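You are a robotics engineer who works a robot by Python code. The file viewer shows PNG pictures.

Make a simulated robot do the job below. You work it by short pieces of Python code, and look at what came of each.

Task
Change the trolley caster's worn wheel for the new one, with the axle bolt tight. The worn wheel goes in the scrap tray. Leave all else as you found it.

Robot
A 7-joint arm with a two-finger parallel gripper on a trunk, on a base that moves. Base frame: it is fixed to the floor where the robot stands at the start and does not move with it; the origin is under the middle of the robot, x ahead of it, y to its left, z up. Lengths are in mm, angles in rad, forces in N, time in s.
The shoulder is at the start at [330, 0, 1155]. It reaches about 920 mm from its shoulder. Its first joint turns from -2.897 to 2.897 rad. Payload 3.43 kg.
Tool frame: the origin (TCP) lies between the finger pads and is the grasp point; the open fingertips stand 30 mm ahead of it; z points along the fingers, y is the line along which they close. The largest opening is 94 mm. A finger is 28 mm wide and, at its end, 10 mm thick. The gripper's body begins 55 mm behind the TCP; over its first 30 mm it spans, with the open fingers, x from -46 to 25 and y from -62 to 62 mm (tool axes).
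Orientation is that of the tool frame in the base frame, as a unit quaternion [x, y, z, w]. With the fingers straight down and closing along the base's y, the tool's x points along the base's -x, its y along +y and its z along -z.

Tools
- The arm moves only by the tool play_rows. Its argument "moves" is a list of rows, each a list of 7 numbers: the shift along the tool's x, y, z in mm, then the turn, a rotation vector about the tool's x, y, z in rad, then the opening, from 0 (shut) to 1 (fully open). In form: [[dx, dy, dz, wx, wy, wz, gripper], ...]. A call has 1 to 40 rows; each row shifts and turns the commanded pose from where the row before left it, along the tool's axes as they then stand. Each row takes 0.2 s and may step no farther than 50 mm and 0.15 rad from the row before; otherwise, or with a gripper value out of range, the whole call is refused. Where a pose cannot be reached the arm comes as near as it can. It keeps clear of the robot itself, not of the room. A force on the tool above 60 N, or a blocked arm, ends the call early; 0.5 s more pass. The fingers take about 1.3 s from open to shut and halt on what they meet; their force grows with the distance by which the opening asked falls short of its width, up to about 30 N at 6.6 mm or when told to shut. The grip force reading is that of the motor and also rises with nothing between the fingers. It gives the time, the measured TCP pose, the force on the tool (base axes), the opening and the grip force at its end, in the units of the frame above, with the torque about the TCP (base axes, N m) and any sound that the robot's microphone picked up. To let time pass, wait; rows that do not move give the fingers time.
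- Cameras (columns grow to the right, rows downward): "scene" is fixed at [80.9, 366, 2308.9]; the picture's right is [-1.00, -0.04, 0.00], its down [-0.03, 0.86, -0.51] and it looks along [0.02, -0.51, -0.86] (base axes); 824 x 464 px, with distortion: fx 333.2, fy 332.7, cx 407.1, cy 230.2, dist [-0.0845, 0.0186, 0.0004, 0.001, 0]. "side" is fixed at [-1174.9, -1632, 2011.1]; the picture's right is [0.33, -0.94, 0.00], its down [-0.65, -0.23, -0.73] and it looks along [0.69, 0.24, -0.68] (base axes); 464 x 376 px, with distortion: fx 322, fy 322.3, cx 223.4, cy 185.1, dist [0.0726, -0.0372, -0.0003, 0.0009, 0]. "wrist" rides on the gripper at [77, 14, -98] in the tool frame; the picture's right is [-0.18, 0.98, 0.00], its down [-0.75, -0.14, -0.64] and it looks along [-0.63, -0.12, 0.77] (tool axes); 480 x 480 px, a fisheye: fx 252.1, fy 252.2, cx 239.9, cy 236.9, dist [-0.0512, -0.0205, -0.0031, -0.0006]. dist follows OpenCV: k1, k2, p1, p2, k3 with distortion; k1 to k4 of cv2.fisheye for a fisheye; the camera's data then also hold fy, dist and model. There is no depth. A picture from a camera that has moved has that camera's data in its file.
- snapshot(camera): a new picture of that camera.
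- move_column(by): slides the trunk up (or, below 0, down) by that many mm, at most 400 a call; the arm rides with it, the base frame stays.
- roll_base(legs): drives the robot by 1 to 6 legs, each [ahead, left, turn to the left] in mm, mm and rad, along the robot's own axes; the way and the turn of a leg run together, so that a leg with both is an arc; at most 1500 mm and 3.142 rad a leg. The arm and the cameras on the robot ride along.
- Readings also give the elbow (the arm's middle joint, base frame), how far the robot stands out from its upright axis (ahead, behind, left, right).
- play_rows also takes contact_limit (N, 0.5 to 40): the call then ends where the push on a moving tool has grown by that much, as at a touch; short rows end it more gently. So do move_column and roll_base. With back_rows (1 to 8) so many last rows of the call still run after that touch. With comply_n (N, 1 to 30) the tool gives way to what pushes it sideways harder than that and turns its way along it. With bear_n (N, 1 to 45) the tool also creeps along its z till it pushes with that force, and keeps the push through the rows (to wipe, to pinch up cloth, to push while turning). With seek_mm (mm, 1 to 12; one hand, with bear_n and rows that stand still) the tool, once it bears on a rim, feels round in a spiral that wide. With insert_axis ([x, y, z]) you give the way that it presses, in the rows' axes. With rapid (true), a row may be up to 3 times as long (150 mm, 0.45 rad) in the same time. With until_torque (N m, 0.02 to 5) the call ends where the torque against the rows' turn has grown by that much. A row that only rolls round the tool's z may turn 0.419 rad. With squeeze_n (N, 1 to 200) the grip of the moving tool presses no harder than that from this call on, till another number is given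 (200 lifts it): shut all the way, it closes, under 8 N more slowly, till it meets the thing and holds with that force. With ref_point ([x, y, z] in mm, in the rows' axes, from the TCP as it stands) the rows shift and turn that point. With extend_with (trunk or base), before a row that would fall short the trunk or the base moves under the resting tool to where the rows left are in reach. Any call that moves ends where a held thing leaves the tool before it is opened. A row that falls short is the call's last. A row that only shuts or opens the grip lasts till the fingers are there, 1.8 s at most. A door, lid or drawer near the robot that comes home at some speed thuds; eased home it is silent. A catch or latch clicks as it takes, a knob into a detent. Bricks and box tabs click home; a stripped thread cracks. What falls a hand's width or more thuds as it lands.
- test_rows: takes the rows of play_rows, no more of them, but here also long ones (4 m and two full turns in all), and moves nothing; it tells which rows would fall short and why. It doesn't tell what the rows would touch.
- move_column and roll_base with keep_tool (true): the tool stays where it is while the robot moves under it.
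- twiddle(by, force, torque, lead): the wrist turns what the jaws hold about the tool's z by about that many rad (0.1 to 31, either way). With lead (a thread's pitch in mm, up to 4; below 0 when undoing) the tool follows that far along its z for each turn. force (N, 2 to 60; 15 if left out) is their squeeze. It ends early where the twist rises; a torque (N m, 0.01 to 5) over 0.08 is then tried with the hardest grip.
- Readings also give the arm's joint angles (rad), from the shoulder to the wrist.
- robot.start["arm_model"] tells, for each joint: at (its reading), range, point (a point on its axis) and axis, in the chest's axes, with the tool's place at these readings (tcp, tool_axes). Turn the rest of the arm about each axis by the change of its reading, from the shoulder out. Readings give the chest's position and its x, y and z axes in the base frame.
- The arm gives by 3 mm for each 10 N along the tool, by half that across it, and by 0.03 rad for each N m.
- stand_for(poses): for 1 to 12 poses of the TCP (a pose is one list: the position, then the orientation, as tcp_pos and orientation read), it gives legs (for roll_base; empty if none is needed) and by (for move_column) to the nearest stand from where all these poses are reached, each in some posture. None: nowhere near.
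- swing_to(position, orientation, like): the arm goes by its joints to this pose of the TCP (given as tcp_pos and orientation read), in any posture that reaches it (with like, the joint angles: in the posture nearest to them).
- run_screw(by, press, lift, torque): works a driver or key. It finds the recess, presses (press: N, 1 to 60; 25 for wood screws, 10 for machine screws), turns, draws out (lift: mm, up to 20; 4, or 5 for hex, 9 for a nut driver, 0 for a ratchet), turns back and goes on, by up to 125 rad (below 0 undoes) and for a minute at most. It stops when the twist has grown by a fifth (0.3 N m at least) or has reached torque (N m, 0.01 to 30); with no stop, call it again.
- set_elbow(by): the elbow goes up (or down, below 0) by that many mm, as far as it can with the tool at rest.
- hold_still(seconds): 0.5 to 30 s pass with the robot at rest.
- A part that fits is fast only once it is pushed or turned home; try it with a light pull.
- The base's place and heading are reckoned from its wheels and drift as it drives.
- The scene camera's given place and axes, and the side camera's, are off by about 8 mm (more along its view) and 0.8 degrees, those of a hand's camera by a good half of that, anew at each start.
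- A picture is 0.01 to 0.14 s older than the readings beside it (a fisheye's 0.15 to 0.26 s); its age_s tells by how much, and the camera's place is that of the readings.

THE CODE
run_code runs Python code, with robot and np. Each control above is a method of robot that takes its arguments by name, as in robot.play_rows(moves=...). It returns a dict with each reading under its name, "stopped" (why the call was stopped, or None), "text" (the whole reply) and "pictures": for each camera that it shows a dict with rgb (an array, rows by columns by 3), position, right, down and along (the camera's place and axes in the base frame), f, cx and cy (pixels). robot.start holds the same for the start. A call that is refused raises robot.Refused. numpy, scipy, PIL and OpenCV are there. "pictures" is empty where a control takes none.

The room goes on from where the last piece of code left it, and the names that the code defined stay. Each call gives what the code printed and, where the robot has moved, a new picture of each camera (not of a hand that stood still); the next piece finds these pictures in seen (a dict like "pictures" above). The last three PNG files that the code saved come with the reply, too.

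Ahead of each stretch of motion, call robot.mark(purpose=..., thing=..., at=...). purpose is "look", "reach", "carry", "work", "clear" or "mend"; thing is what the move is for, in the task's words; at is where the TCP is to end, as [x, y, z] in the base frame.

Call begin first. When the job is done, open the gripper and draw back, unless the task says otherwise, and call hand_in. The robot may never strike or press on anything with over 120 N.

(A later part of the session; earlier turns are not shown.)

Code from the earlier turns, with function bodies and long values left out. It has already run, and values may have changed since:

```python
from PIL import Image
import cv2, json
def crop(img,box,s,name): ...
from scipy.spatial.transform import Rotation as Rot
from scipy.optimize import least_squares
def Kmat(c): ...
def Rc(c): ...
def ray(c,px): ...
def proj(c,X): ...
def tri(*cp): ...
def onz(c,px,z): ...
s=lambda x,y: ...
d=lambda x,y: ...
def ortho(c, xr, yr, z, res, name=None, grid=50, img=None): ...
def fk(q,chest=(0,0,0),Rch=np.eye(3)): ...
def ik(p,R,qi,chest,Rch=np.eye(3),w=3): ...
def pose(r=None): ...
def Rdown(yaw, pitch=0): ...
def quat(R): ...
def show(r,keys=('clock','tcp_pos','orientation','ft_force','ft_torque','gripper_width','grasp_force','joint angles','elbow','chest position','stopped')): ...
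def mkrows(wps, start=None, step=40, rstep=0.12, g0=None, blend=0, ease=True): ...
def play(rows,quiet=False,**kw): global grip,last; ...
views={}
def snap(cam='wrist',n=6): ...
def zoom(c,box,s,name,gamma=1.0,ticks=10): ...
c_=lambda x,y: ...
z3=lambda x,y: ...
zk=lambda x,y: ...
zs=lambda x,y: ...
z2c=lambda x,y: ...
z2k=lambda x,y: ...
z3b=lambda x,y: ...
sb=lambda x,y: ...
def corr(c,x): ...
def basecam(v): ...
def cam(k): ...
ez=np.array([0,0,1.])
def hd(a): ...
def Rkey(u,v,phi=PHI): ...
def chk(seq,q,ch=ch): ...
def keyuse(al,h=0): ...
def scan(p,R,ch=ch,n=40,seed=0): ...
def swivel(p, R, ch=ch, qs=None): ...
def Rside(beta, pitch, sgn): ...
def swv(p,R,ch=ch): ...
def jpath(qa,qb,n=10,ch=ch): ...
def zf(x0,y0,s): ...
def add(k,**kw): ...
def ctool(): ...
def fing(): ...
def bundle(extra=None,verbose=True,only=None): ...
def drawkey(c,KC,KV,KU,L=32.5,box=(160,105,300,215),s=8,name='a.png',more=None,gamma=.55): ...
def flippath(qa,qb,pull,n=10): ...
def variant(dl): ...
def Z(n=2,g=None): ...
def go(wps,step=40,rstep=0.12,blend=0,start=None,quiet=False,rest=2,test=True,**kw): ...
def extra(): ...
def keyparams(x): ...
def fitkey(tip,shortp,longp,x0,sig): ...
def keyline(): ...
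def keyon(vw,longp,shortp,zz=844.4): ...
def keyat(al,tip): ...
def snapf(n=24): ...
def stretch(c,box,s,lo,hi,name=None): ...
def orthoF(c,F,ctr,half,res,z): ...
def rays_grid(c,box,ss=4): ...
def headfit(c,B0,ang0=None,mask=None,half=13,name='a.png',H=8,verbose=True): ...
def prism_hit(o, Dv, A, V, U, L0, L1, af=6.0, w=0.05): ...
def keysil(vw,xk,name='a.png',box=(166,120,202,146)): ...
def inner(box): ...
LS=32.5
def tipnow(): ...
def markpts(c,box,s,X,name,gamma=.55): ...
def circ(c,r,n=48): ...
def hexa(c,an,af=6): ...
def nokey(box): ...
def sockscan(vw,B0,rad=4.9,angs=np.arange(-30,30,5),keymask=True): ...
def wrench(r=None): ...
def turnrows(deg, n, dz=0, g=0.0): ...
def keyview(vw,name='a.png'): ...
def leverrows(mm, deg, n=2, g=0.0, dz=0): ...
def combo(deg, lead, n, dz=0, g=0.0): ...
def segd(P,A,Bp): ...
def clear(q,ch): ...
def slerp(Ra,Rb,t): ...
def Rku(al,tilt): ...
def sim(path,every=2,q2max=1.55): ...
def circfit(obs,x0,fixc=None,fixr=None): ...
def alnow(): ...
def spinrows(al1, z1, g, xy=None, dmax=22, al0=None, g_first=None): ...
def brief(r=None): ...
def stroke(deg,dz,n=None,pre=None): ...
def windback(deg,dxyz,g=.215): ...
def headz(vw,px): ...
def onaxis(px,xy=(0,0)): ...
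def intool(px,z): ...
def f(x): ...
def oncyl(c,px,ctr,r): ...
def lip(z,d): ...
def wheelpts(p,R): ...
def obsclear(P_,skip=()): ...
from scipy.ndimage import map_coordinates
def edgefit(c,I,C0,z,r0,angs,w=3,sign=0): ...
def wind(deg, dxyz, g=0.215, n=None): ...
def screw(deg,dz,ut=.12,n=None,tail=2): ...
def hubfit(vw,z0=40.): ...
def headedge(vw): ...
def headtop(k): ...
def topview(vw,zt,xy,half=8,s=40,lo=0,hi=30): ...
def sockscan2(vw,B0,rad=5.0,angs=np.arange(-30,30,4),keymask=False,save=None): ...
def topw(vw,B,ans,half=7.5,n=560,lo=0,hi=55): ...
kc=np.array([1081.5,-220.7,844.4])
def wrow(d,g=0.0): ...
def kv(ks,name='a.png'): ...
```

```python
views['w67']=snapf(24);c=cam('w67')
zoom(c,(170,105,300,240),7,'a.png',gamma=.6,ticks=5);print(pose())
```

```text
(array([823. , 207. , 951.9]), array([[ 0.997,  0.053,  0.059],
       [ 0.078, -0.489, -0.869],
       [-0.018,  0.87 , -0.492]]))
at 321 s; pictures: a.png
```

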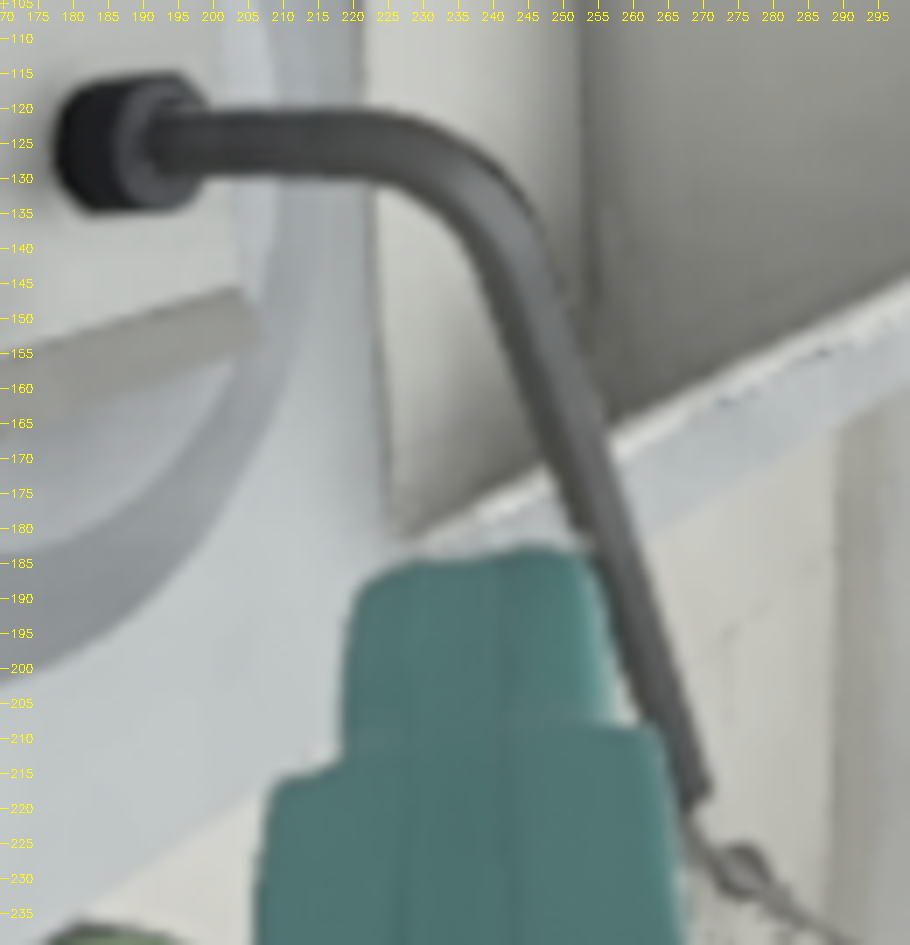

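```python
def mid(I,p0,p1,n=41):
    t=np.linspace(0,1,n);pts=np.array(p0)[None]*(1-t[:,None])+np.array(p1)[None]*t[:,None];v_=map_coordinates(I,pts[:,::-1].T,order=1)
    i=np.argmin(np.convolve(v_,np.ones(9)/9,'same')[6:-6])+6;fg=v_[i]
    l=(v_[0]+v_[max(0,i-6):i+1].max())/2;r_=(v_[-1]+v_[i:i+7].max())/2
    a_=np.where(v_[:i]>l)[0].max();b_=i+np.where(v_[i:]>r_)[0].min()
    ta=a_+(v_[a_]-l)/(v_[a_]-v_[a_+1]);tb=b_-(v_[b_]-r_)/(v_[b_]-v_[b_-1]);tm=(ta+tb)/2/(n-1)
    return np.array(p0)*(1-tm)+np.array(p1)*tm,(tb-ta)/(n-1)*np.linalg.norm(np.subtract(p1,p0))
I=views['w67']['F'].mean(2)
sp=[mid(I,(x_,117),(x_,133)) for x_ in (202,207,213,218)];print(sp)
lp=[mid(I,(x_-8,y_+2.5),(x_+8,y_-2.5)) for x_,y_ in ((245.5,146),(248,153),(254.5,171),(256,176))];print(lp)
def standfit(vw,headpx,sp,lp,endpx,L=93.):
    c=cam(vw);B=onz(c,headpx,915.4)
    def frame(x):
        Rw=Rot.from_rotvec(hd(x[0])*np.radians(x[1])+hd(x[0]+90)*np.radians(x[2])).as_matrix();U=Rw@hd(x[0]);V=Rw@-ez
        S_=B+[x[4],x[5],-2.5];return S_-V*(LS-3.5+x[3]),U,V
    def dl(p_,A_,Dv):
        o,dd=ray(c,p_);n_=np.cross(dd,Dv);return (A_-o)@n_/np.linalg.norm(n_)
    def f(x):
        C_,U,V=frame(x);r_=[dl(p_,C_,V)/.25 for p_ in sp]+[dl(p_,C_,U)/.25 for p_ in lp]
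        if endpx is not None: r_+=list((proj(c,C_-U*x[6])-endpx)/.6)
        return np.r_[r_,x[1]/3,x[2]/3,x[3]/.7,x[4]/.4,x[5]/.4,(x[6]-L)/1.]
    r=least_squares(f,[15,0,0,0,0,0,L]);cov=np.linalg.inv(r.jac.T@r.jac);print('B',B,'x',r.x.round(2),'sd',np.sqrt(np.diag(cov)).round(2),r.fun.round(1));return frame(r.x)
c25=cam('w25');print('length',np.linalg.norm(onz(c25,(250.3,238.3),844.4)-kc))
KS=standfit('w67',(192.6,124.6),[s_[0] for s_ in sp],[s_[0] for s_ in lp],np.array([268.3,218.3]))
print(KS);p,R=pose()
for r_ in (34,48,62,80): print(r_,R.T@(KS[0]-KS[1]*r_-p))
```

```text
[(array([202.   , 124.987]), np.float64(10.180275183916091)), (array([207.   , 124.917]), np.float64(10.360931074619293)), (array([213.   , 125.049]), np.float64(10.513649129867554)), (array([218.  , 125.26]), np.float64(10.81172981262207))]
[(array([240.968, 147.416]), np.float64(5.328509263971837)), (array([243.615, 154.37 ]), np.float64(5.63643430468325)), (array([252.474, 171.633]), np.float64(9.36434984614724)), (array([254.096, 176.595]), np.float64(9.553604002219156))]
length 93.26486528345883
B [875.06 185.07 915.4 ] x [26.56 -1.82 -2.69  0.13 -0.14  0.02 92.97] sd [0.51 1.25 0.47 0.43 0.25 0.39 0.99] [ 0.  -0.2  0.   0.3  1.1  1.7 -2.4 -1.6  2.  -0.7 -0.6 -0.9  0.2 -0.4  0.1 -0. ]
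(array([873.282, 185.311, 941.984]), array([0.893, 0.447, 0.047]), array([ 0.056, -0.007, -0.998]))
34 [17.187  9.096 38.887]
48 [ 4.248 10.919 43.911]
62 [-8.692 12.742 48.936]
80 [-25.328  15.086  55.396]
at 321 s; pictures: none, as the robot has not moved
```

```python
KS=standfit('w67',(192.6,124.6),[s_[0] for s_ in sp],[(243.3,146.7),(246,153.6),lp[2][0],lp[3][0]],np.array([268.3,218.3]))
print(KS)
for r_ in (34,48,62,80): print(r_,R.T@(KS[0]-KS[1]*r_-p))
c=cam('w67');markpts(c,(170,105,300,240),7,[(np.array([KS[0]-KS[1]*93,KS[0],KS[0]+KS[2]*27]),(255,0,0))],'a.png',gamma=.6)
ims=[cv2.putText(zoom(views[k],(160,115,260,215),7,None,gamma=.55,ticks=5),k,(55,660),0,.7,(255,255,0),2) for k in ['w64','w65','w66']]
Image.fromarray(np.hstack(ims)).save('b.png')
```

```text
B [875.06 185.07 915.4 ] x [25.86  0.55 -3.88  0.98 -0.32 -0.11 93.08] sd [0.52 1.32 0.46 0.42 0.25 0.39 0.99] [-0.1 -0.2  0.2  0.7 -0.1 -0.4 -0.3  0.   0.3 -0.2  0.2 -1.3  1.4 -0.8 -0.3  0.1]
(array([873.047, 183.82 , 942.813]), array([0.898, 0.435, 0.068]), array([ 0.057,  0.038, -0.998]))
34 [16.706  9.708 39.729]
48 [ 3.718 11.191 44.741]
62 [-9.27  12.673 49.753]
80 [-25.969  14.58   56.196]
at 321 s; pictures: a.png
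```

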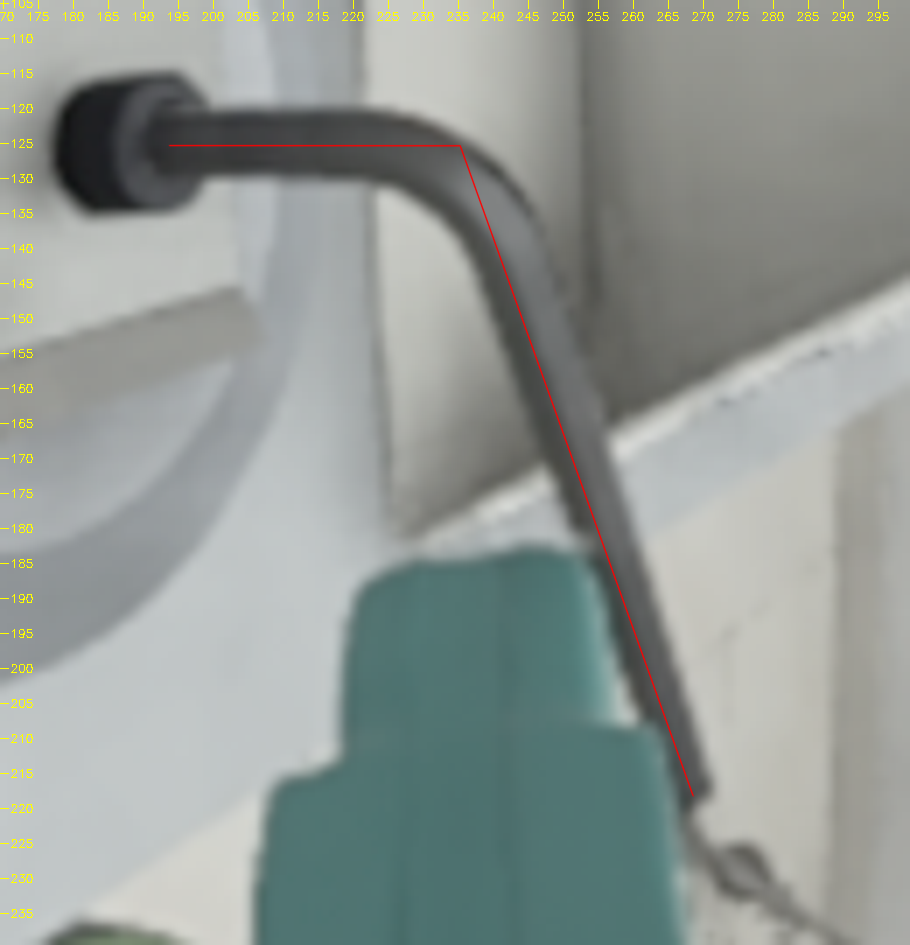

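```python
def fingdist(p_,R_,w,KS_):
    C_,U,V=KS_;pts=np.array([C_-U*s_ for s_ in np.arange(0,94,3)]+[C_+V*s_ for s_ in np.arange(0,30,3)]);L_=(pts-p_)@R_
    def bx(lo,hi): return np.linalg.norm(np.maximum(np.maximum(np.array(lo)-L_,L_-np.array(hi)),0),axis=1).min()
    return min(min(bx([-14,w/2,8],[14,w/2+11,30]),bx([-14,-w/2-11,8],[14,-w/2,30])),min(bx([-15,w/2,-55],[15,w/2+22,8]),bx([-15,-w/2-22,-55],[15,-w/2,8])))-3.5
C_,U_,V_=KS;RB=np.c_[U_,np.cross(V_,U_),V_];pB=C_-68*U_-13*V_;print(pB)
p,R=pose();wps=[(pB-V_*32+RB[:,1]*-8,slerp(R,RB,.8) if False else Rot.from_matrix([R,RB]).mean([.2,.8]).as_matrix(),.24),(pB-V_*26,RB,.24)]
rows=mkrows(wps,step=14,rstep=.13,blend=.8,g0=.24);sim(mkrows.path,2)
print([round(fingdist(a_,b_,22,KS),1) for a_,b_ in mkrows.path],[round(fingdist(a_,b_,0,KS),1) for a_,b_ in mkrows.path],round(fingdist(p,R,22,KS),1))
print(robot.test_rows(moves=rows)['text'])
```

```text
[811.248 153.756 951.187]
0 [822. 204. 954.] [-2.05  1.19  2.    1.74  1.03  1.46  0.29] 0.0 elb [ 533.  262. 1238.] wr [ 807.  375. 1065.] [318, 304, 233, 174, 241, 124]
2 [817. 191. 962.] [-2.14  1.28  2.07  2.02  1.26  1.24  0.03] 0.0 elb [ 498.  259. 1267.] wr [ 796.  331. 1111.] [319, 275, 207, 156, 218, 116]
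4 [813. 178. 971.] [-2.21  1.34  2.14  2.26  1.61  1.13 -0.3 ] 0.0 elb [ 474.  252. 1284.] wr [ 789.  277. 1149.] [319, 237, 178, 137, 192, 109]
6 [808. 165. 979.] [-2.26  1.33  2.23  2.45  2.02  1.2  -0.64] 0.0 elb [ 459.  239. 1276.] wr [ 787.  219. 1176.] [319, 196, 146, 117, 164, 104]
8 [809. 155. 979.] [-2.24  1.25  2.35  2.55  2.41  1.38 -0.92] 0.0 elb [ 466.  232. 1248.] wr [ 795.  159. 1183.] [319, 150, 110, 95, 133, 100]
9 [810. 153. 977.] [-2.23  1.23  2.39  2.56  2.5   1.44 -0.99] 0.0 elb [ 473.  232. 1239.] wr [ 798.  145. 1182.] [319, 137, 99, 89, 124, 100]
[np.float64(5.4), np.float64(4.0), np.float64(4.3), np.float64(5.9), np.float64(8.1), np.float64(10.2), np.float64(11.7), np.float64(13.0), np.float64(11.8), np.float64(10.7)] [np.float64(5.2), np.float64(3.1), np.float64(2.0), np.float64(1.9), np.float64(3.0), np.float64(5.1), np.float64(8.2), np.float64(9.6), np.float64(7.2), np.float64(5.5)] 6.6
every row is in reach
at 321 s; pictures: scene, wrist, side
```

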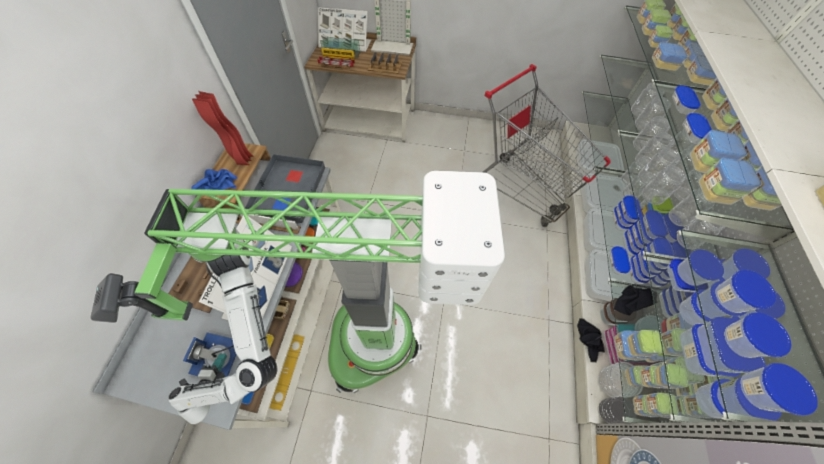

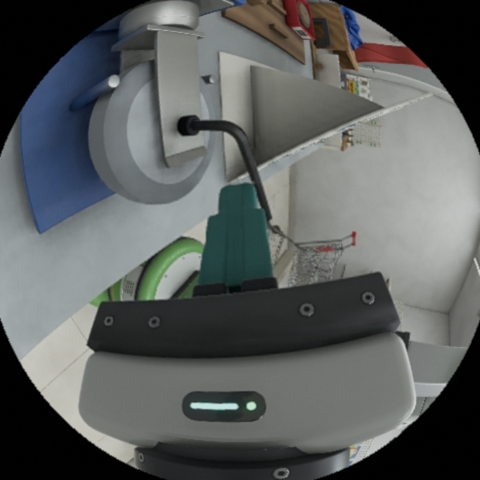

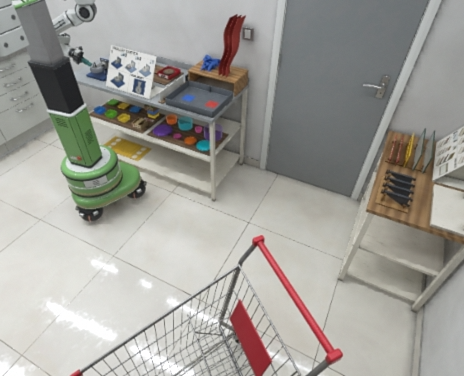

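```python
mix=lambda Ra,Rb,t_:Rot.from_matrix([Ra,Rb]).mean([1-t_,t_]).as_matrix()
wps=[(p+np.array([-4,-6,20.]),mix(R,RB,.25),.24),(pB-V_*36+RB[:,1]*-8,mix(R,RB,.8),.24),(pB-V_*24,RB,.24)]
rows=mkrows(wps,step=14,rstep=.13,blend=.8,g0=.24)
d1=[round(float(min(fingdist(a_,b_,22,KS),fingdist(a_,b_,0,KS))),1) for a_,b_ in mkrows.path];print(d1)
t=robot.test_rows(moves=rows)['text'];print(t)
if t.startswith('every') and min(d1[:-1])>5:
    robot.mark(purpose='mend',thing='hex key',at=[float(x) for x in pB.round(1)])
    play(rows+Z(3,.24),quiet=True);brief()
    views['w68']=snapf(20);c=cam('w68')
    markpts(c,(195,85,285,245),6,[(np.array([KS[0]-KS[1]*93,KS[0],KS[0]+KS[2]*27]),(255,0,0))],'a.png',gamma=.6)
```

```text
[7.7, 11.1, 12.7, 11.7, 11.3, 11.8, 13.3, 12.7, 7.1, 3.5]
every row is in reach
t 323.5 tcp [810.8, 153.2, 975.2] al 26 F [0.16, 0.11, -0.08] T [-0.02, 0.02, 0.01] w 23.0 g 0.0 q [-2.15  1.32  2.42  2.55  2.49  1.35 -1.07] elb z 1268.0  []
at 324 s; pictures: scene, wrist, side, a.png
```

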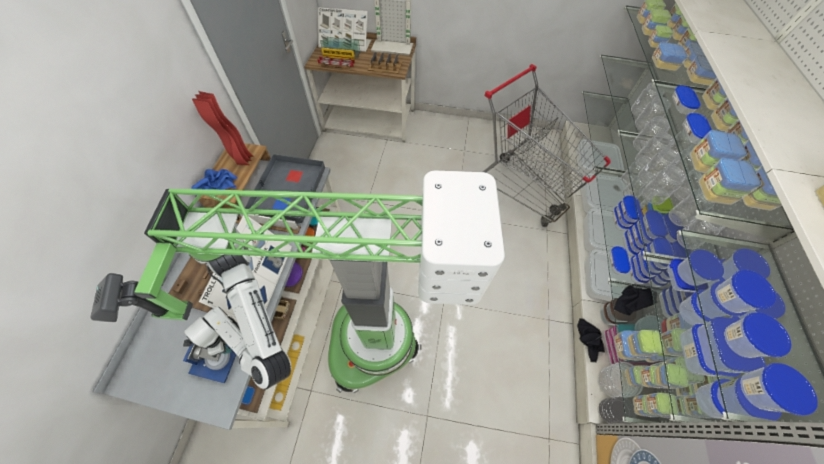

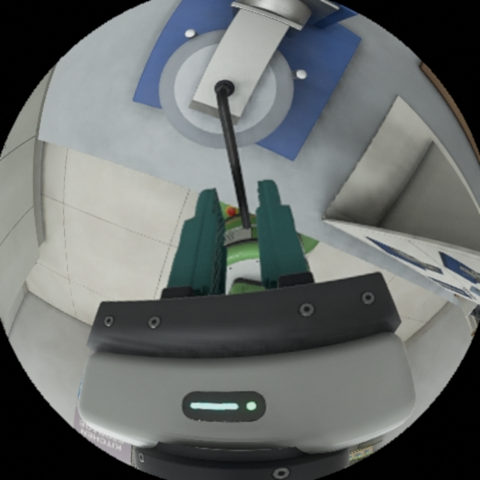

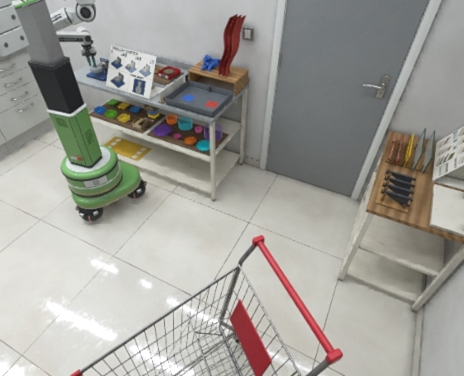

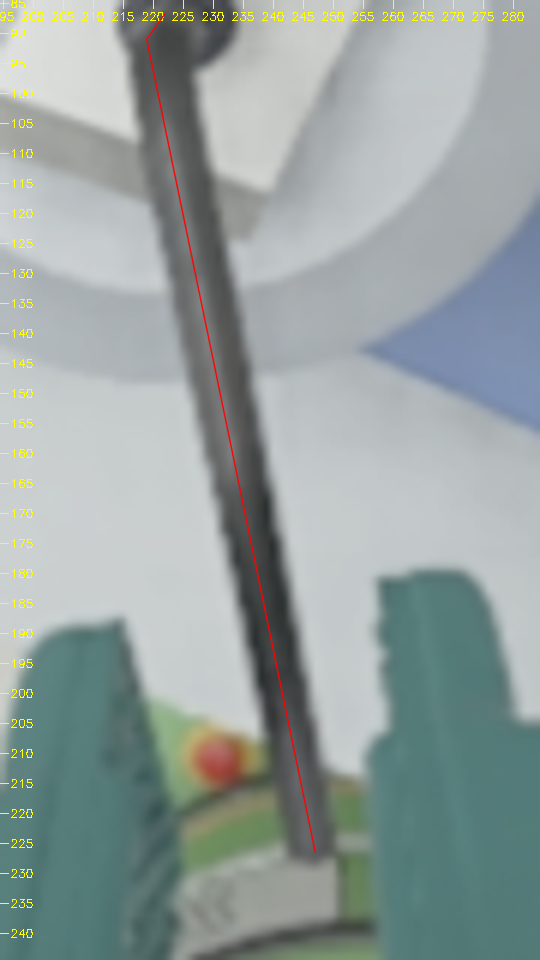

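```python
play([[0,0,8,0,0,0,.24],[0,0,11,0,0,0,.24],[0,0,5,0,0,0,.24],[0,0,0,0,0,0,0.0]]+Z(2,0.0),quiet=True,squeeze_n=200);brief()
views['w69']=snapf(20);c=cam('w69')
markpts(c,(195,70,285,245),6,[(np.array([KS[0]-KS[1]*93,KS[0],KS[0]+KS[2]*27]),(255,0,0))],'a.png',gamma=.6)
p,R=pose();print(R.T@(KS[0]-p),R.T@KS[1],R.T@KS[2])
```

```text
t 325.7 tcp [812.8, 152.8, 951.5] al 26 F [0.14, 0.11, -0.03] T [-0.03, 0.0, -0.03] w 5.0 g 30.2 q [-2.14  1.28  2.46  2.49  2.54  1.32 -1.06] elb z 1256.6  []
[67.024 -1.328 13.169] [ 1.     0.003 -0.001] [0.001 0.002 1.   ]
at 326 s; pictures: scene, wrist, side, a.png
```

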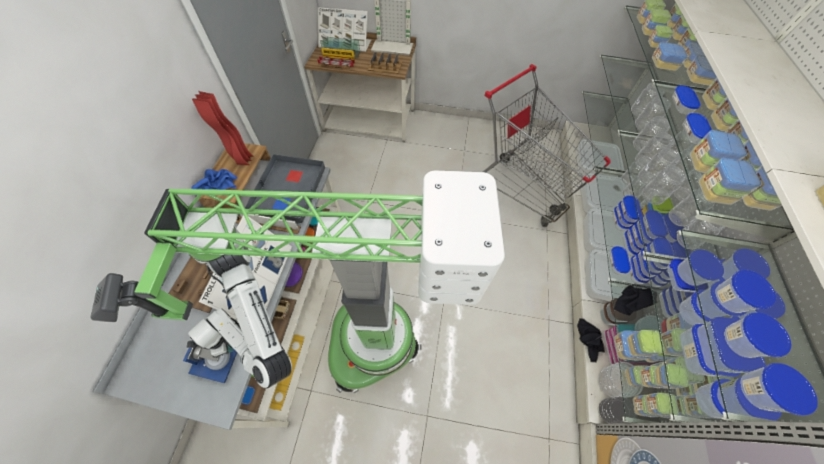

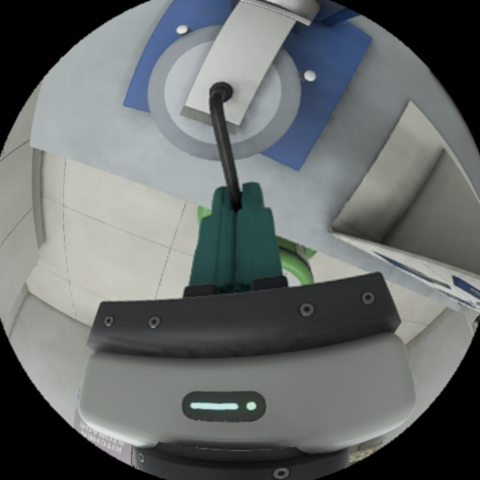

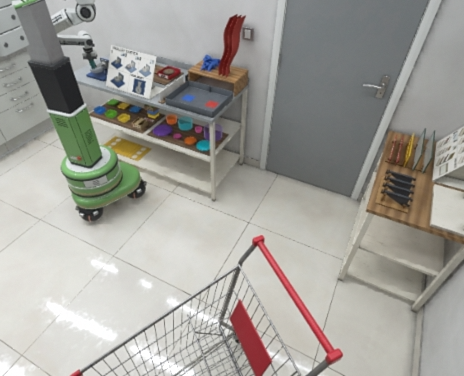

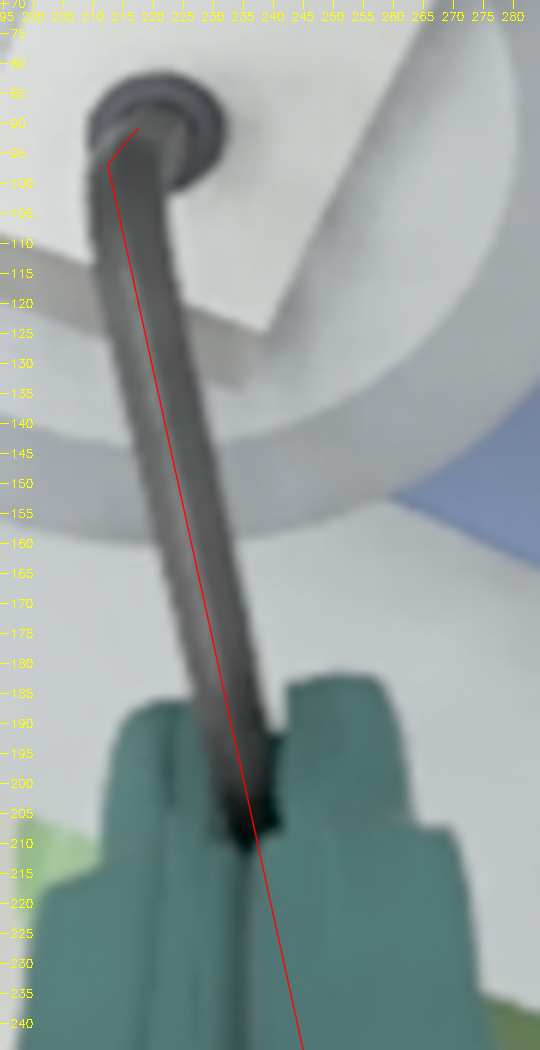

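```python
hc=intool((220.8,91.5),40.3);print(hc)
KC=np.array([hc[0],hc[1]*.5,13.2]);KU=np.array([1.,0,0]);KV=np.array([0,0,1.]);GP=np.array([0,0,13.2])
p,R=pose();S_=KC+KV*30;Sw=p+R@S_;print(Sw)
R1=Rku(alnow(),0);p1=Sw-ez*.5-R1@S_
rows=mkrows([(p1,R1,0.0)],step=3,ease=False)+combo(-9,-1.5,4)+Z(2,0.0)
t=robot.test_rows(moves=rows)['text'];print(t)
robot.mark(purpose='work',thing='axle bolt',at=[806.,178.,955.])
if t.startswith('every'):
    play(rows,quiet=True);wrench()
    views['w70']=snapf(8)
def kv2(ks,name='a.png'):
    ims=[cv2.putText(zoom(views[k],(195,70,275,220),6,None,gamma=.55,ticks=10),k,(55,860),0,.7,(255,255,0),2) for k in ks]
    Image.fromarray(np.hstack(ims)).save(name)
kv2(['w69','w70'])
```

```text
[67.216  1.334 40.3  ]
[875.732 183.291 912.84 ]
every row is in reach
t 327.4 al 18.2 tip [ 1.7 -1.8  0.1] F [ 9.  -8.6  1. ] Ttcp [-0.28  0.14  0.63] Tbolt [0.14 0.67 1.45] w 5.1 g 30.2  []
at 327 s; pictures: scene, wrist, side, a.png
```

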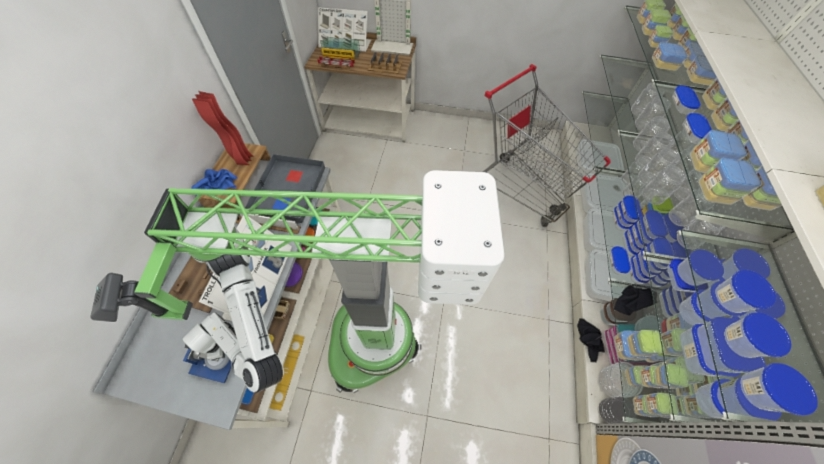

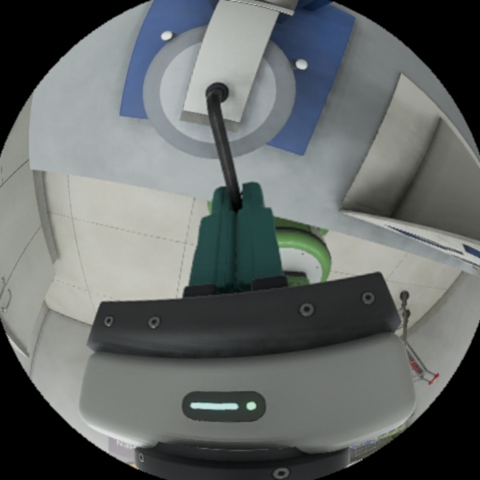

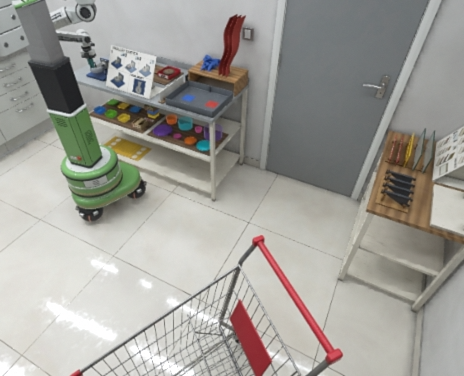

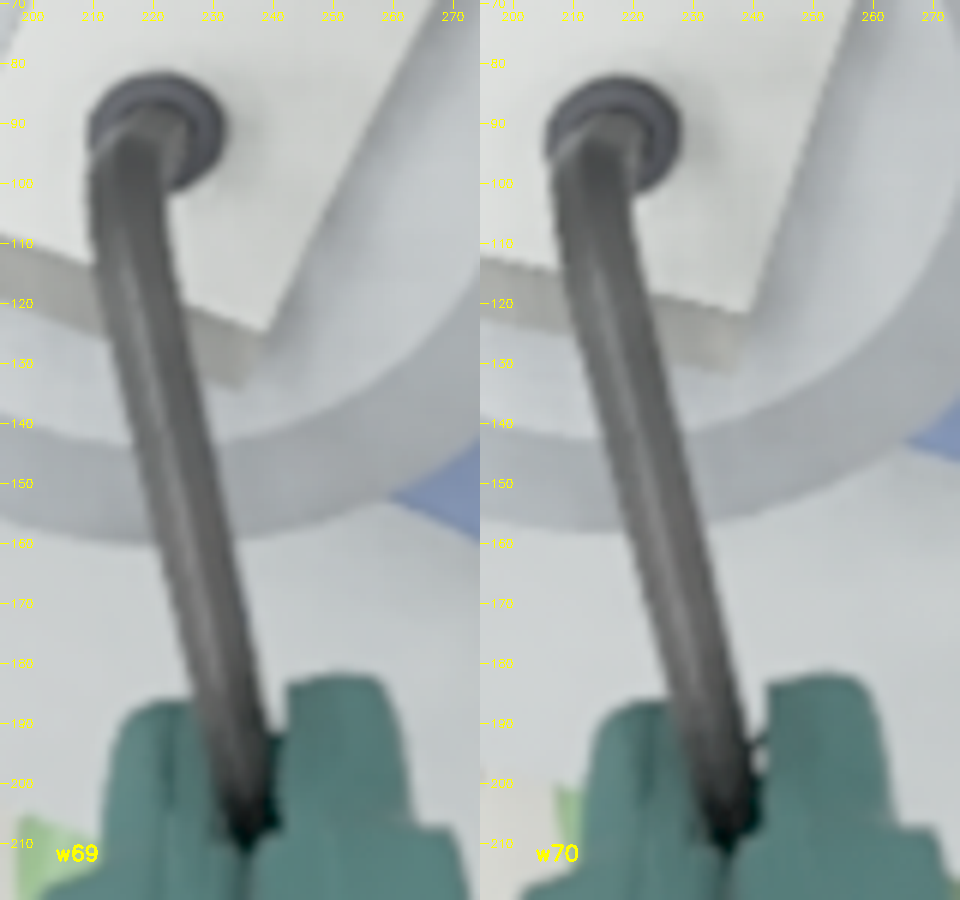

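```python
play(combo(5,1.5,3)+Z(2,0.0),quiet=True);tq=wrench()
```

```text
t 328.5 al 21.7 tip [ 1.  -0.   0.6] F [4.1 1.1 0. ] Ttcp [ 0.03 -0.15 -0.04] Tbolt [-0.01  0.04  0.  ] w 4.9 g 30.3  []
at 329 s; pictures: scene, wrist, side
```

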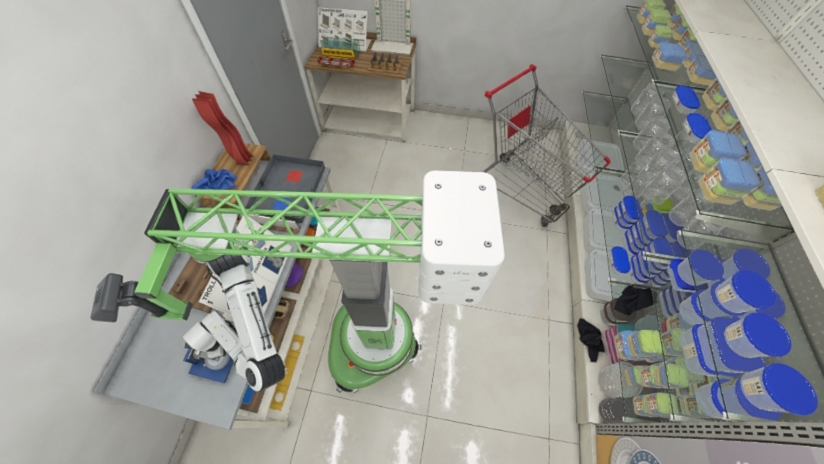

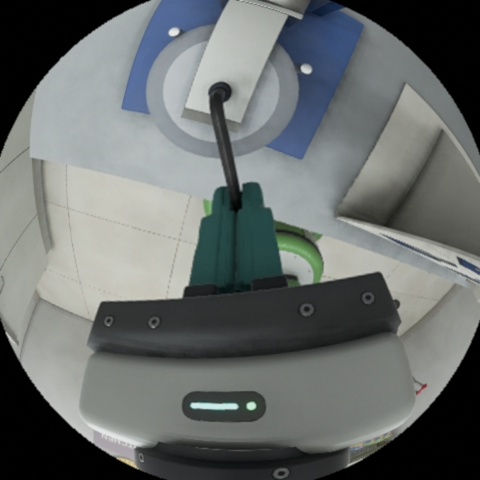

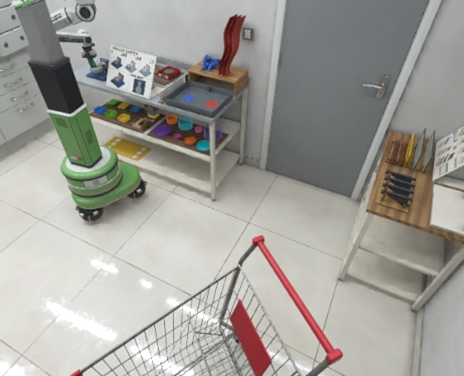

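```python
robot.mark(purpose='reach',thing='hex key',at=[823.,183.,950.])
play([[.5,0,0,0,0,0,.26]]+Z(3,.26),quiet=True);brief()
views['w71']=snapf(20);c=cam('w71')
zoom(c,(195,70,285,255),5.5,'a.png',gamma=.6,ticks=5);
```

```text
t 330.1 tcp [811.3, 158.3, 954.1] al 22 F [0.1, 0.14, -0.35] T [0.0, 0.01, 0.0] w 24.8 g 0.2 q [-2.1   1.31  2.41  2.48  2.41  1.32 -0.97] elb z 1265.7  []
at 330 s; pictures: scene, wrist, side, a.png
```

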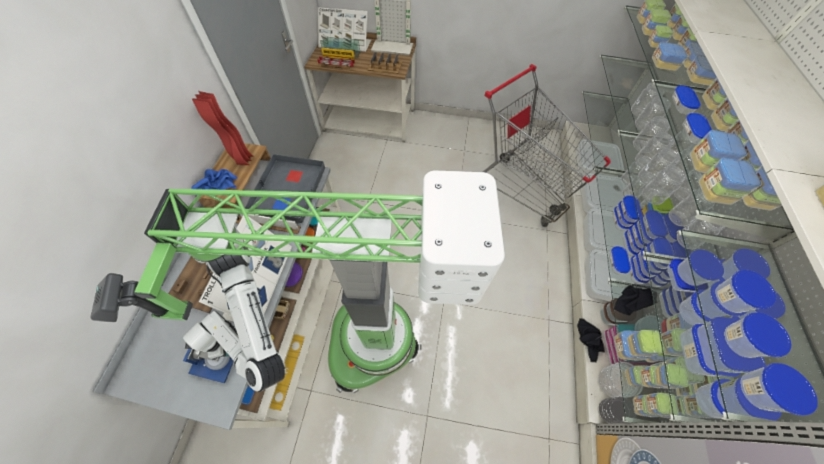

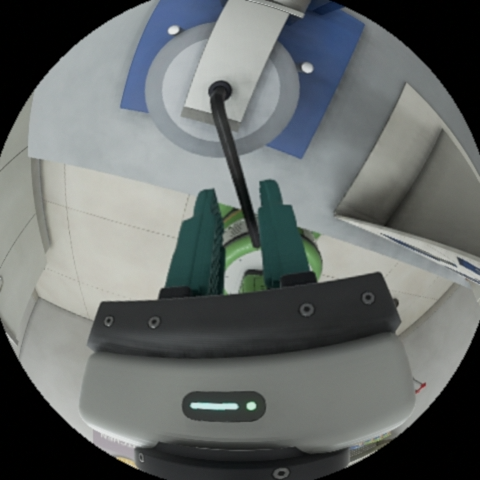

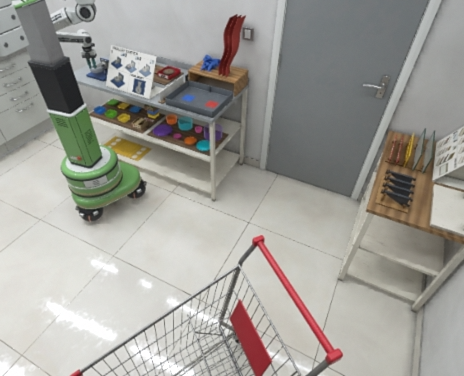

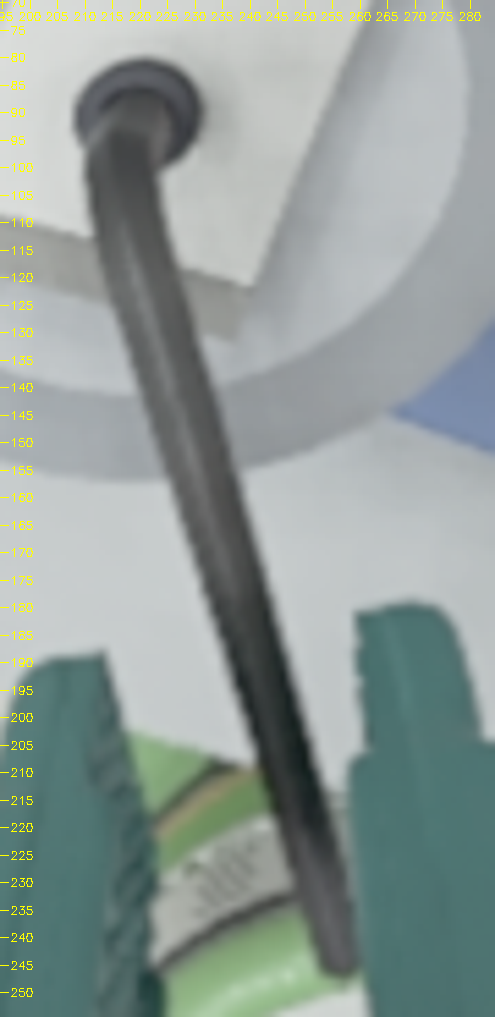

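```python
KS=standfit('w71',(219.8,90.3),[],[(220.3,120),(228.6,145),(235.6,167),(243.2,192),(249.8,217)],np.array([256.3,245.3]))
C_,U_,V_=KS;print(KS)
RG_=Rkey(U_,V_,np.radians(30));pG=C_-48*U_-20*RG_[:,2];print(pG,RG_.round(2))
p,R=pose();print('key now in tool',R.T@(C_-68*U_-p))
wps=[]
for t_ in (.25,.5,.75,1.):
    Rt=mix(R,RG_,t_);r_=68-20*t_;wps.append((C_-r_*U_-Rt@np.array([0,0,17+3*t_]),Rt,.26))
rows=mkrows(wps,step=14,rstep=.13,blend=.5,g0=.26);sim(mkrows.path,3)
d1=[round(float(fingdist(a_,b_,24,KS)),1) for a_,b_ in mkrows.path];print(d1)
print(robot.test_rows(moves=rows)['text'])
```

```text
B [875.063 182.953 915.4  ] x [25.43 -1.52 -3.27 -0.12  0.03  0.07 92.65] sd [0.28 0.89 1.16 0.69 0.4  0.39 0.96] [ 1.4  0.1 -0.8 -1.5 -0.5  2.  -0.3 -0.5 -1.1 -0.2  0.1  0.2 -0.3]
(array([873.277, 183.01 , 941.718]), array([0.901, 0.429, 0.057]), array([ 0.063,  0.001, -0.998]))
[821.962 178.034 948.502] [[ 0.9   0.16  0.4 ]
 [ 0.43 -0.45 -0.78]
 [ 0.06  0.88 -0.48]]
key now in tool [-1.017  4.329 16.287]
0 [812. 159. 954.] [-2.13  1.32  2.39  2.47  2.35  1.26 -0.93] 0.0 elb [ 495.  259. 1270.] wr [ 806.  171. 1159.] [318, 142, 105, 93, 131, 101]
3 [816. 164. 955.] [-2.23  1.35  2.28  2.35  1.9   1.   -0.55] 0.0 elb [ 464.  245. 1282.] wr [ 778.  239. 1142.] [318, 205, 150, 114, 172, 97]
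6 [819. 172. 952.] [-2.3   1.24  2.14  2.12  1.36  1.06 -0.08] 0.0 elb [ 454.  224. 1249.] wr [ 753.  300. 1098.] [318, 256, 186, 134, 208, 98]
9 [822. 178. 949.] [-2.32  1.1   2.04  1.87  1.05  1.26  0.19] 0.0 elb [ 465.  206. 1206.] wr [ 739.  338. 1046.] [318, 282, 206, 146, 231, 100]
[4.4, 6.6, 7.9, 8.0, 8.2, 8.2, 8.3, 8.4, 8.4, 8.5]
every row is in reach
at 330 s; pictures: scene, wrist, side
```

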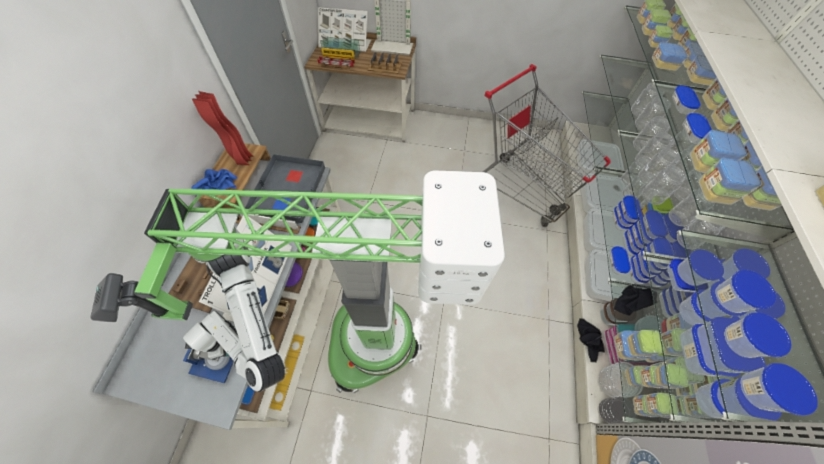

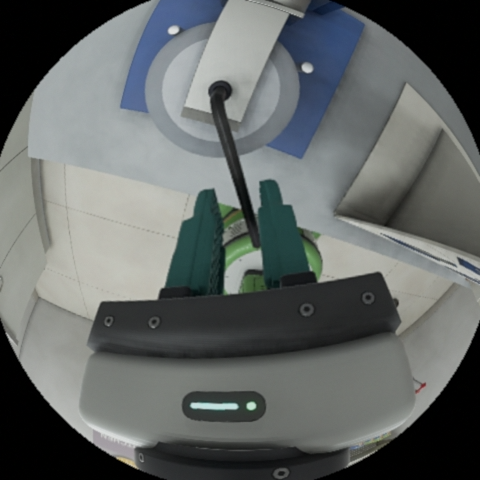

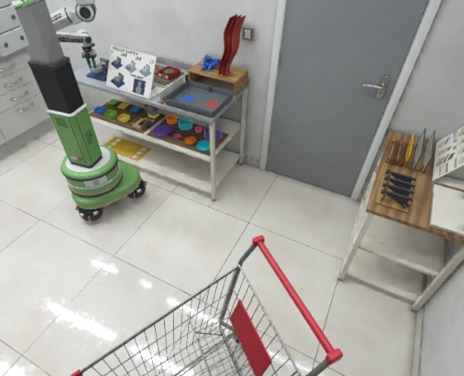

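```python
play(rows+Z(3,.26),quiet=True);brief()
views['w72']=snapf(20);c=cam('w72');p,R=pose();print(R.T@(C_-48*U_-p),R.T@U_)
markpts(c,(160,110,270,250),7,[(np.array([KS[0]-KS[1]*93,KS[0],KS[0]+KS[2]*27]),(255,0,0))],'a.png',gamma=.6);
```

```text
t 332.8 tcp [823.3, 180.5, 950.9] al 26 F [0.46, -0.15, -0.09] T [-0.02, 0.01, -0.01] w 24.8 g 0.1 q [-2.27  1.16  2.07  1.87  0.99  1.2   0.23] elb z 1224.2  []
[-2.501 -1.169 22.522] [ 1.    -0.003  0.004]
at 333 s; pictures: scene, wrist, side, a.png
```

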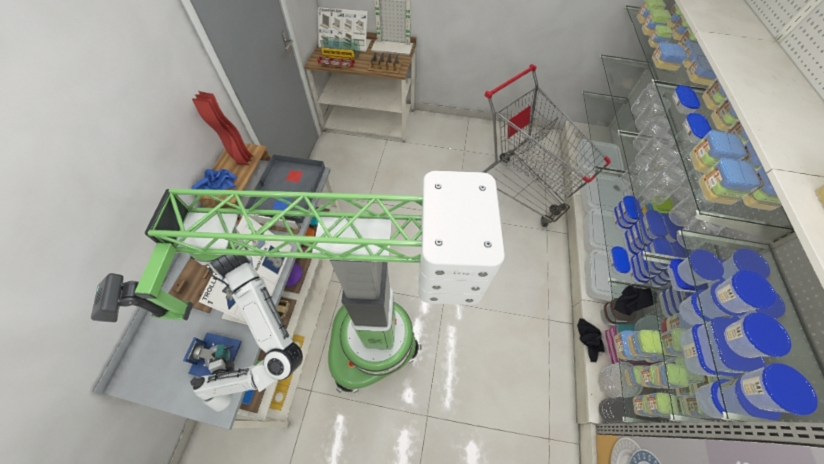

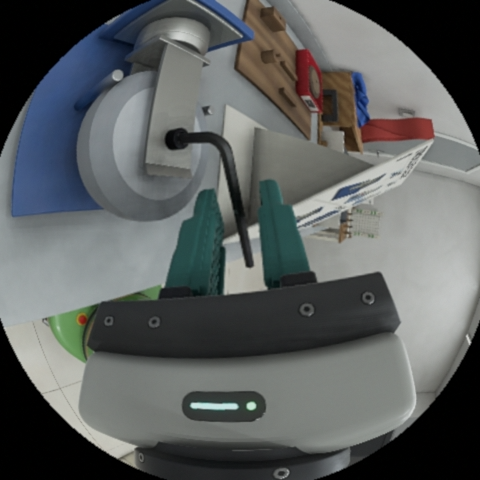

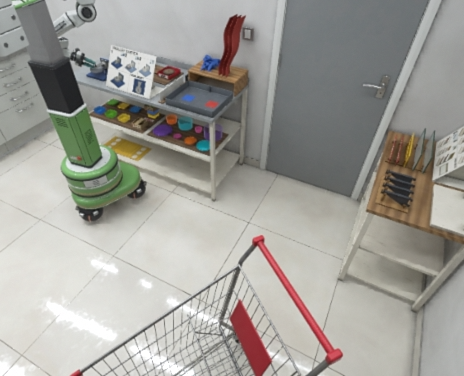

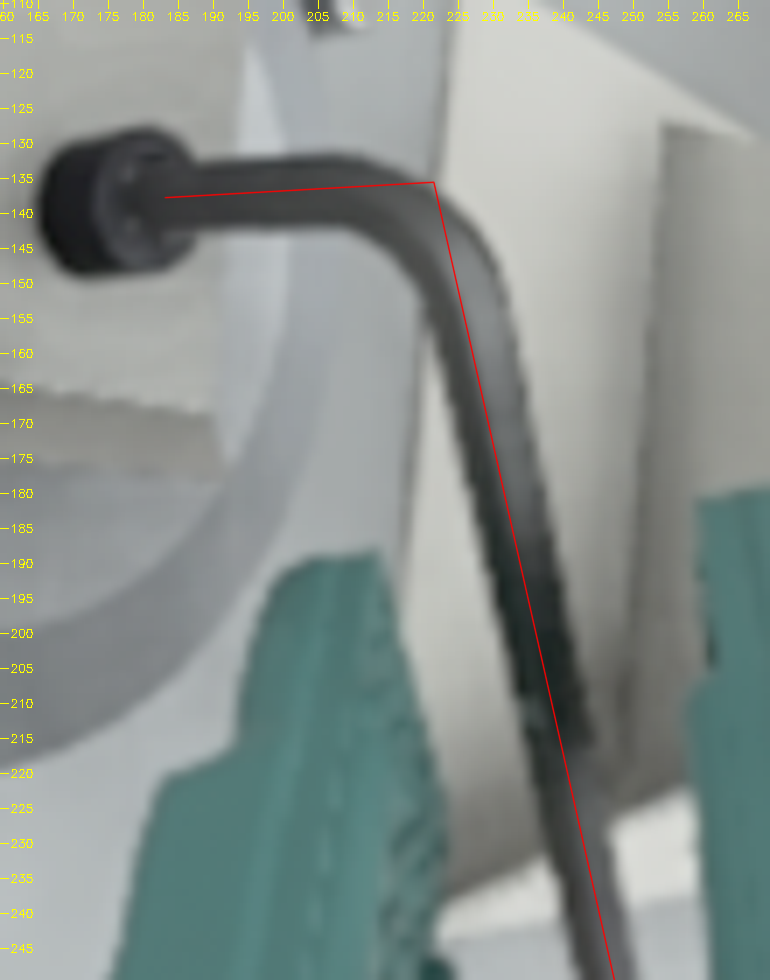

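```python
play([[-2,-.7,2.8,0,0,0,.26],[0,0,0,0,0,0,0.0]]+Z(3,0.0),quiet=True,squeeze_n=20);brief()
views['w73']=snapf(20);c=cam('w73');p,R=pose();print(R.T@(C_-48*U_-p),R.T@U_)
ims=[cv2.putText(zoom(views[k],(160,115,260,215),7,None,gamma=.55,ticks=5),k,(55,660),0,.7,(255,255,0),2) for k in ['w64','w73']]
Image.fromarray(np.hstack(ims)).save('a.png')
```

```text
t 334.9 tcp [822.2, 177.7, 948.1] al 26 F [-0.31, 1.01, 0.07] T [0.02, 0.0, 0.06] w 5.6 g 18.6 q [-2.27  1.16  2.08  1.87  1.    1.19  0.23] elb z 1223.4  []
[-0.19   0.271 19.45 ] [ 1.    -0.003  0.007]
at 335 s; pictures: scene, wrist, side, a.png
```

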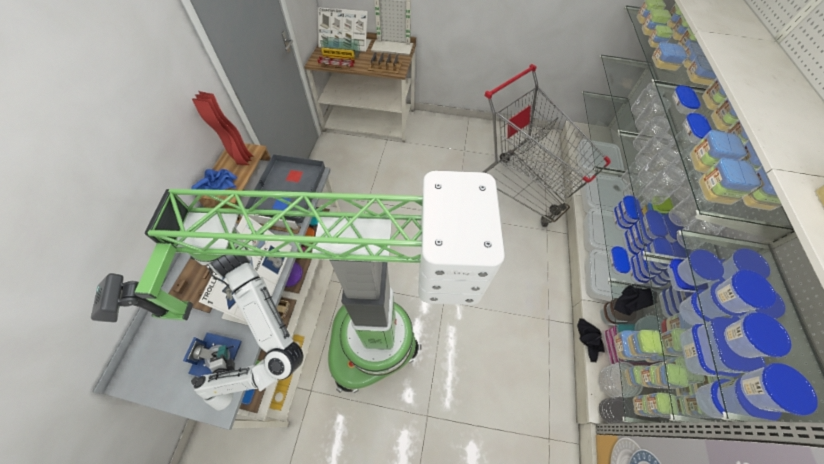

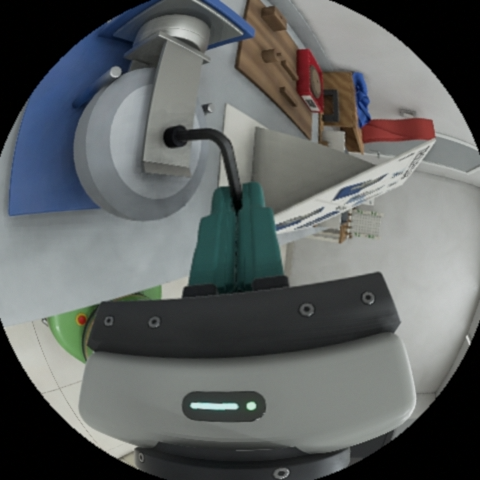

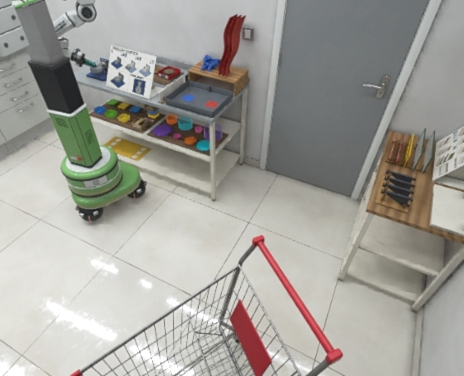

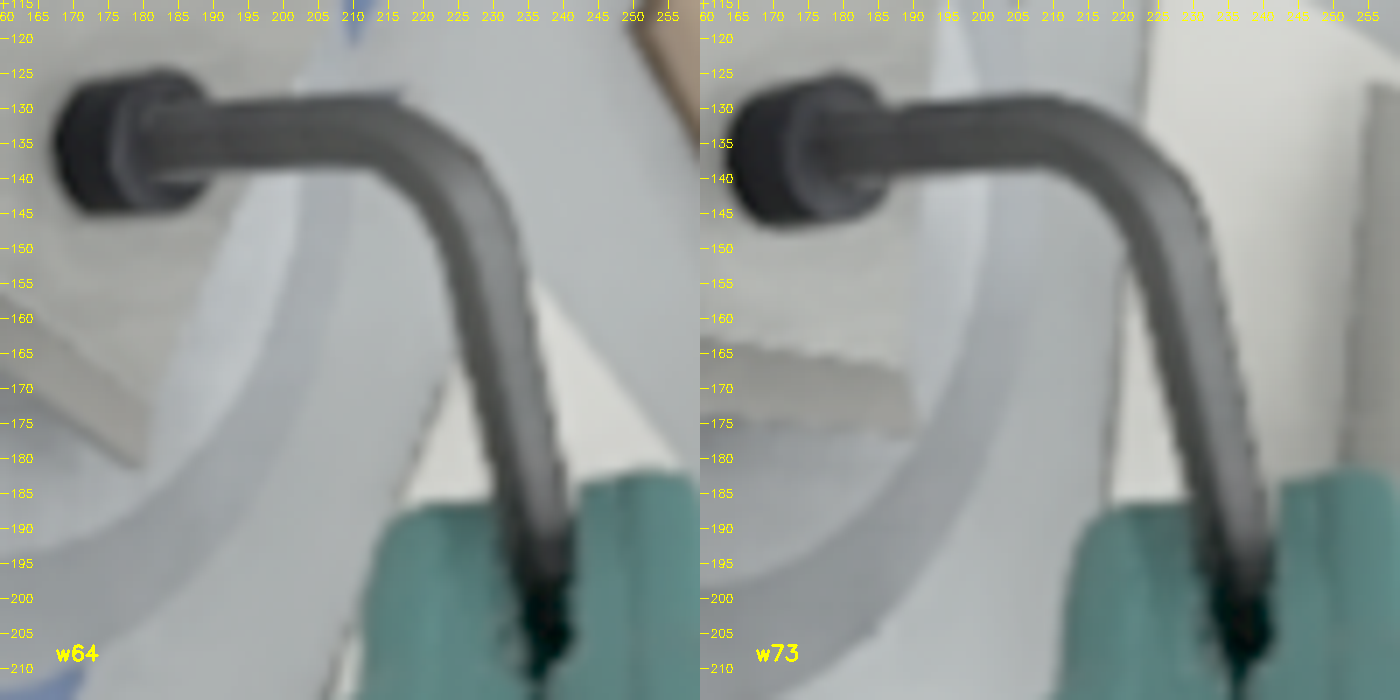

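```python
xk=np.array([48.,19.7,np.radians(30),0,.2]);KC,KV,KU=keyparams(xk)
robot.mark(purpose='carry',thing='hex key',at=[1032.4,-220.3,862.5])
p,R=pose();tip,al,kvv=tipnow();Sw=tip-kvv*2.5
p1,R1=keyat(al,Sw-ez*2.2)
rows=mkrows([(p1,R1,0.0)],step=3,ease=False)+[[float(x) for x in np.r_[R1.T@(ez*d_),0,0,0,0]] for d_ in (2,3,4,5)]
play(rows,quiet=True,contact_limit=7);wrench();brief()
views['w74']=snapf(12);zoom(views['w74'],(145,115,260,215),8,'a.png',gamma=.55,ticks=5);
```

```text
t 336.5 al 25.8 tip [-0.  -1.  14.4] F [0.1 0.4 0.4] Ttcp [ 0.02 -0.02  0.  ] Tbolt [-0.01  0.01 -0.02] w 5.6 g 18.7  []
t 336.5 tcp [823.6, 177.8, 966.4] al 26 F [0.1, 0.4, 0.4] T [0.02, -0.02, 0.0] w 5.6 g 18.7 q [-2.25  1.21  2.07  1.92  0.98  1.18  0.13] elb z 1238.7  []
at 337 s; pictures: scene, wrist, side, a.png
```

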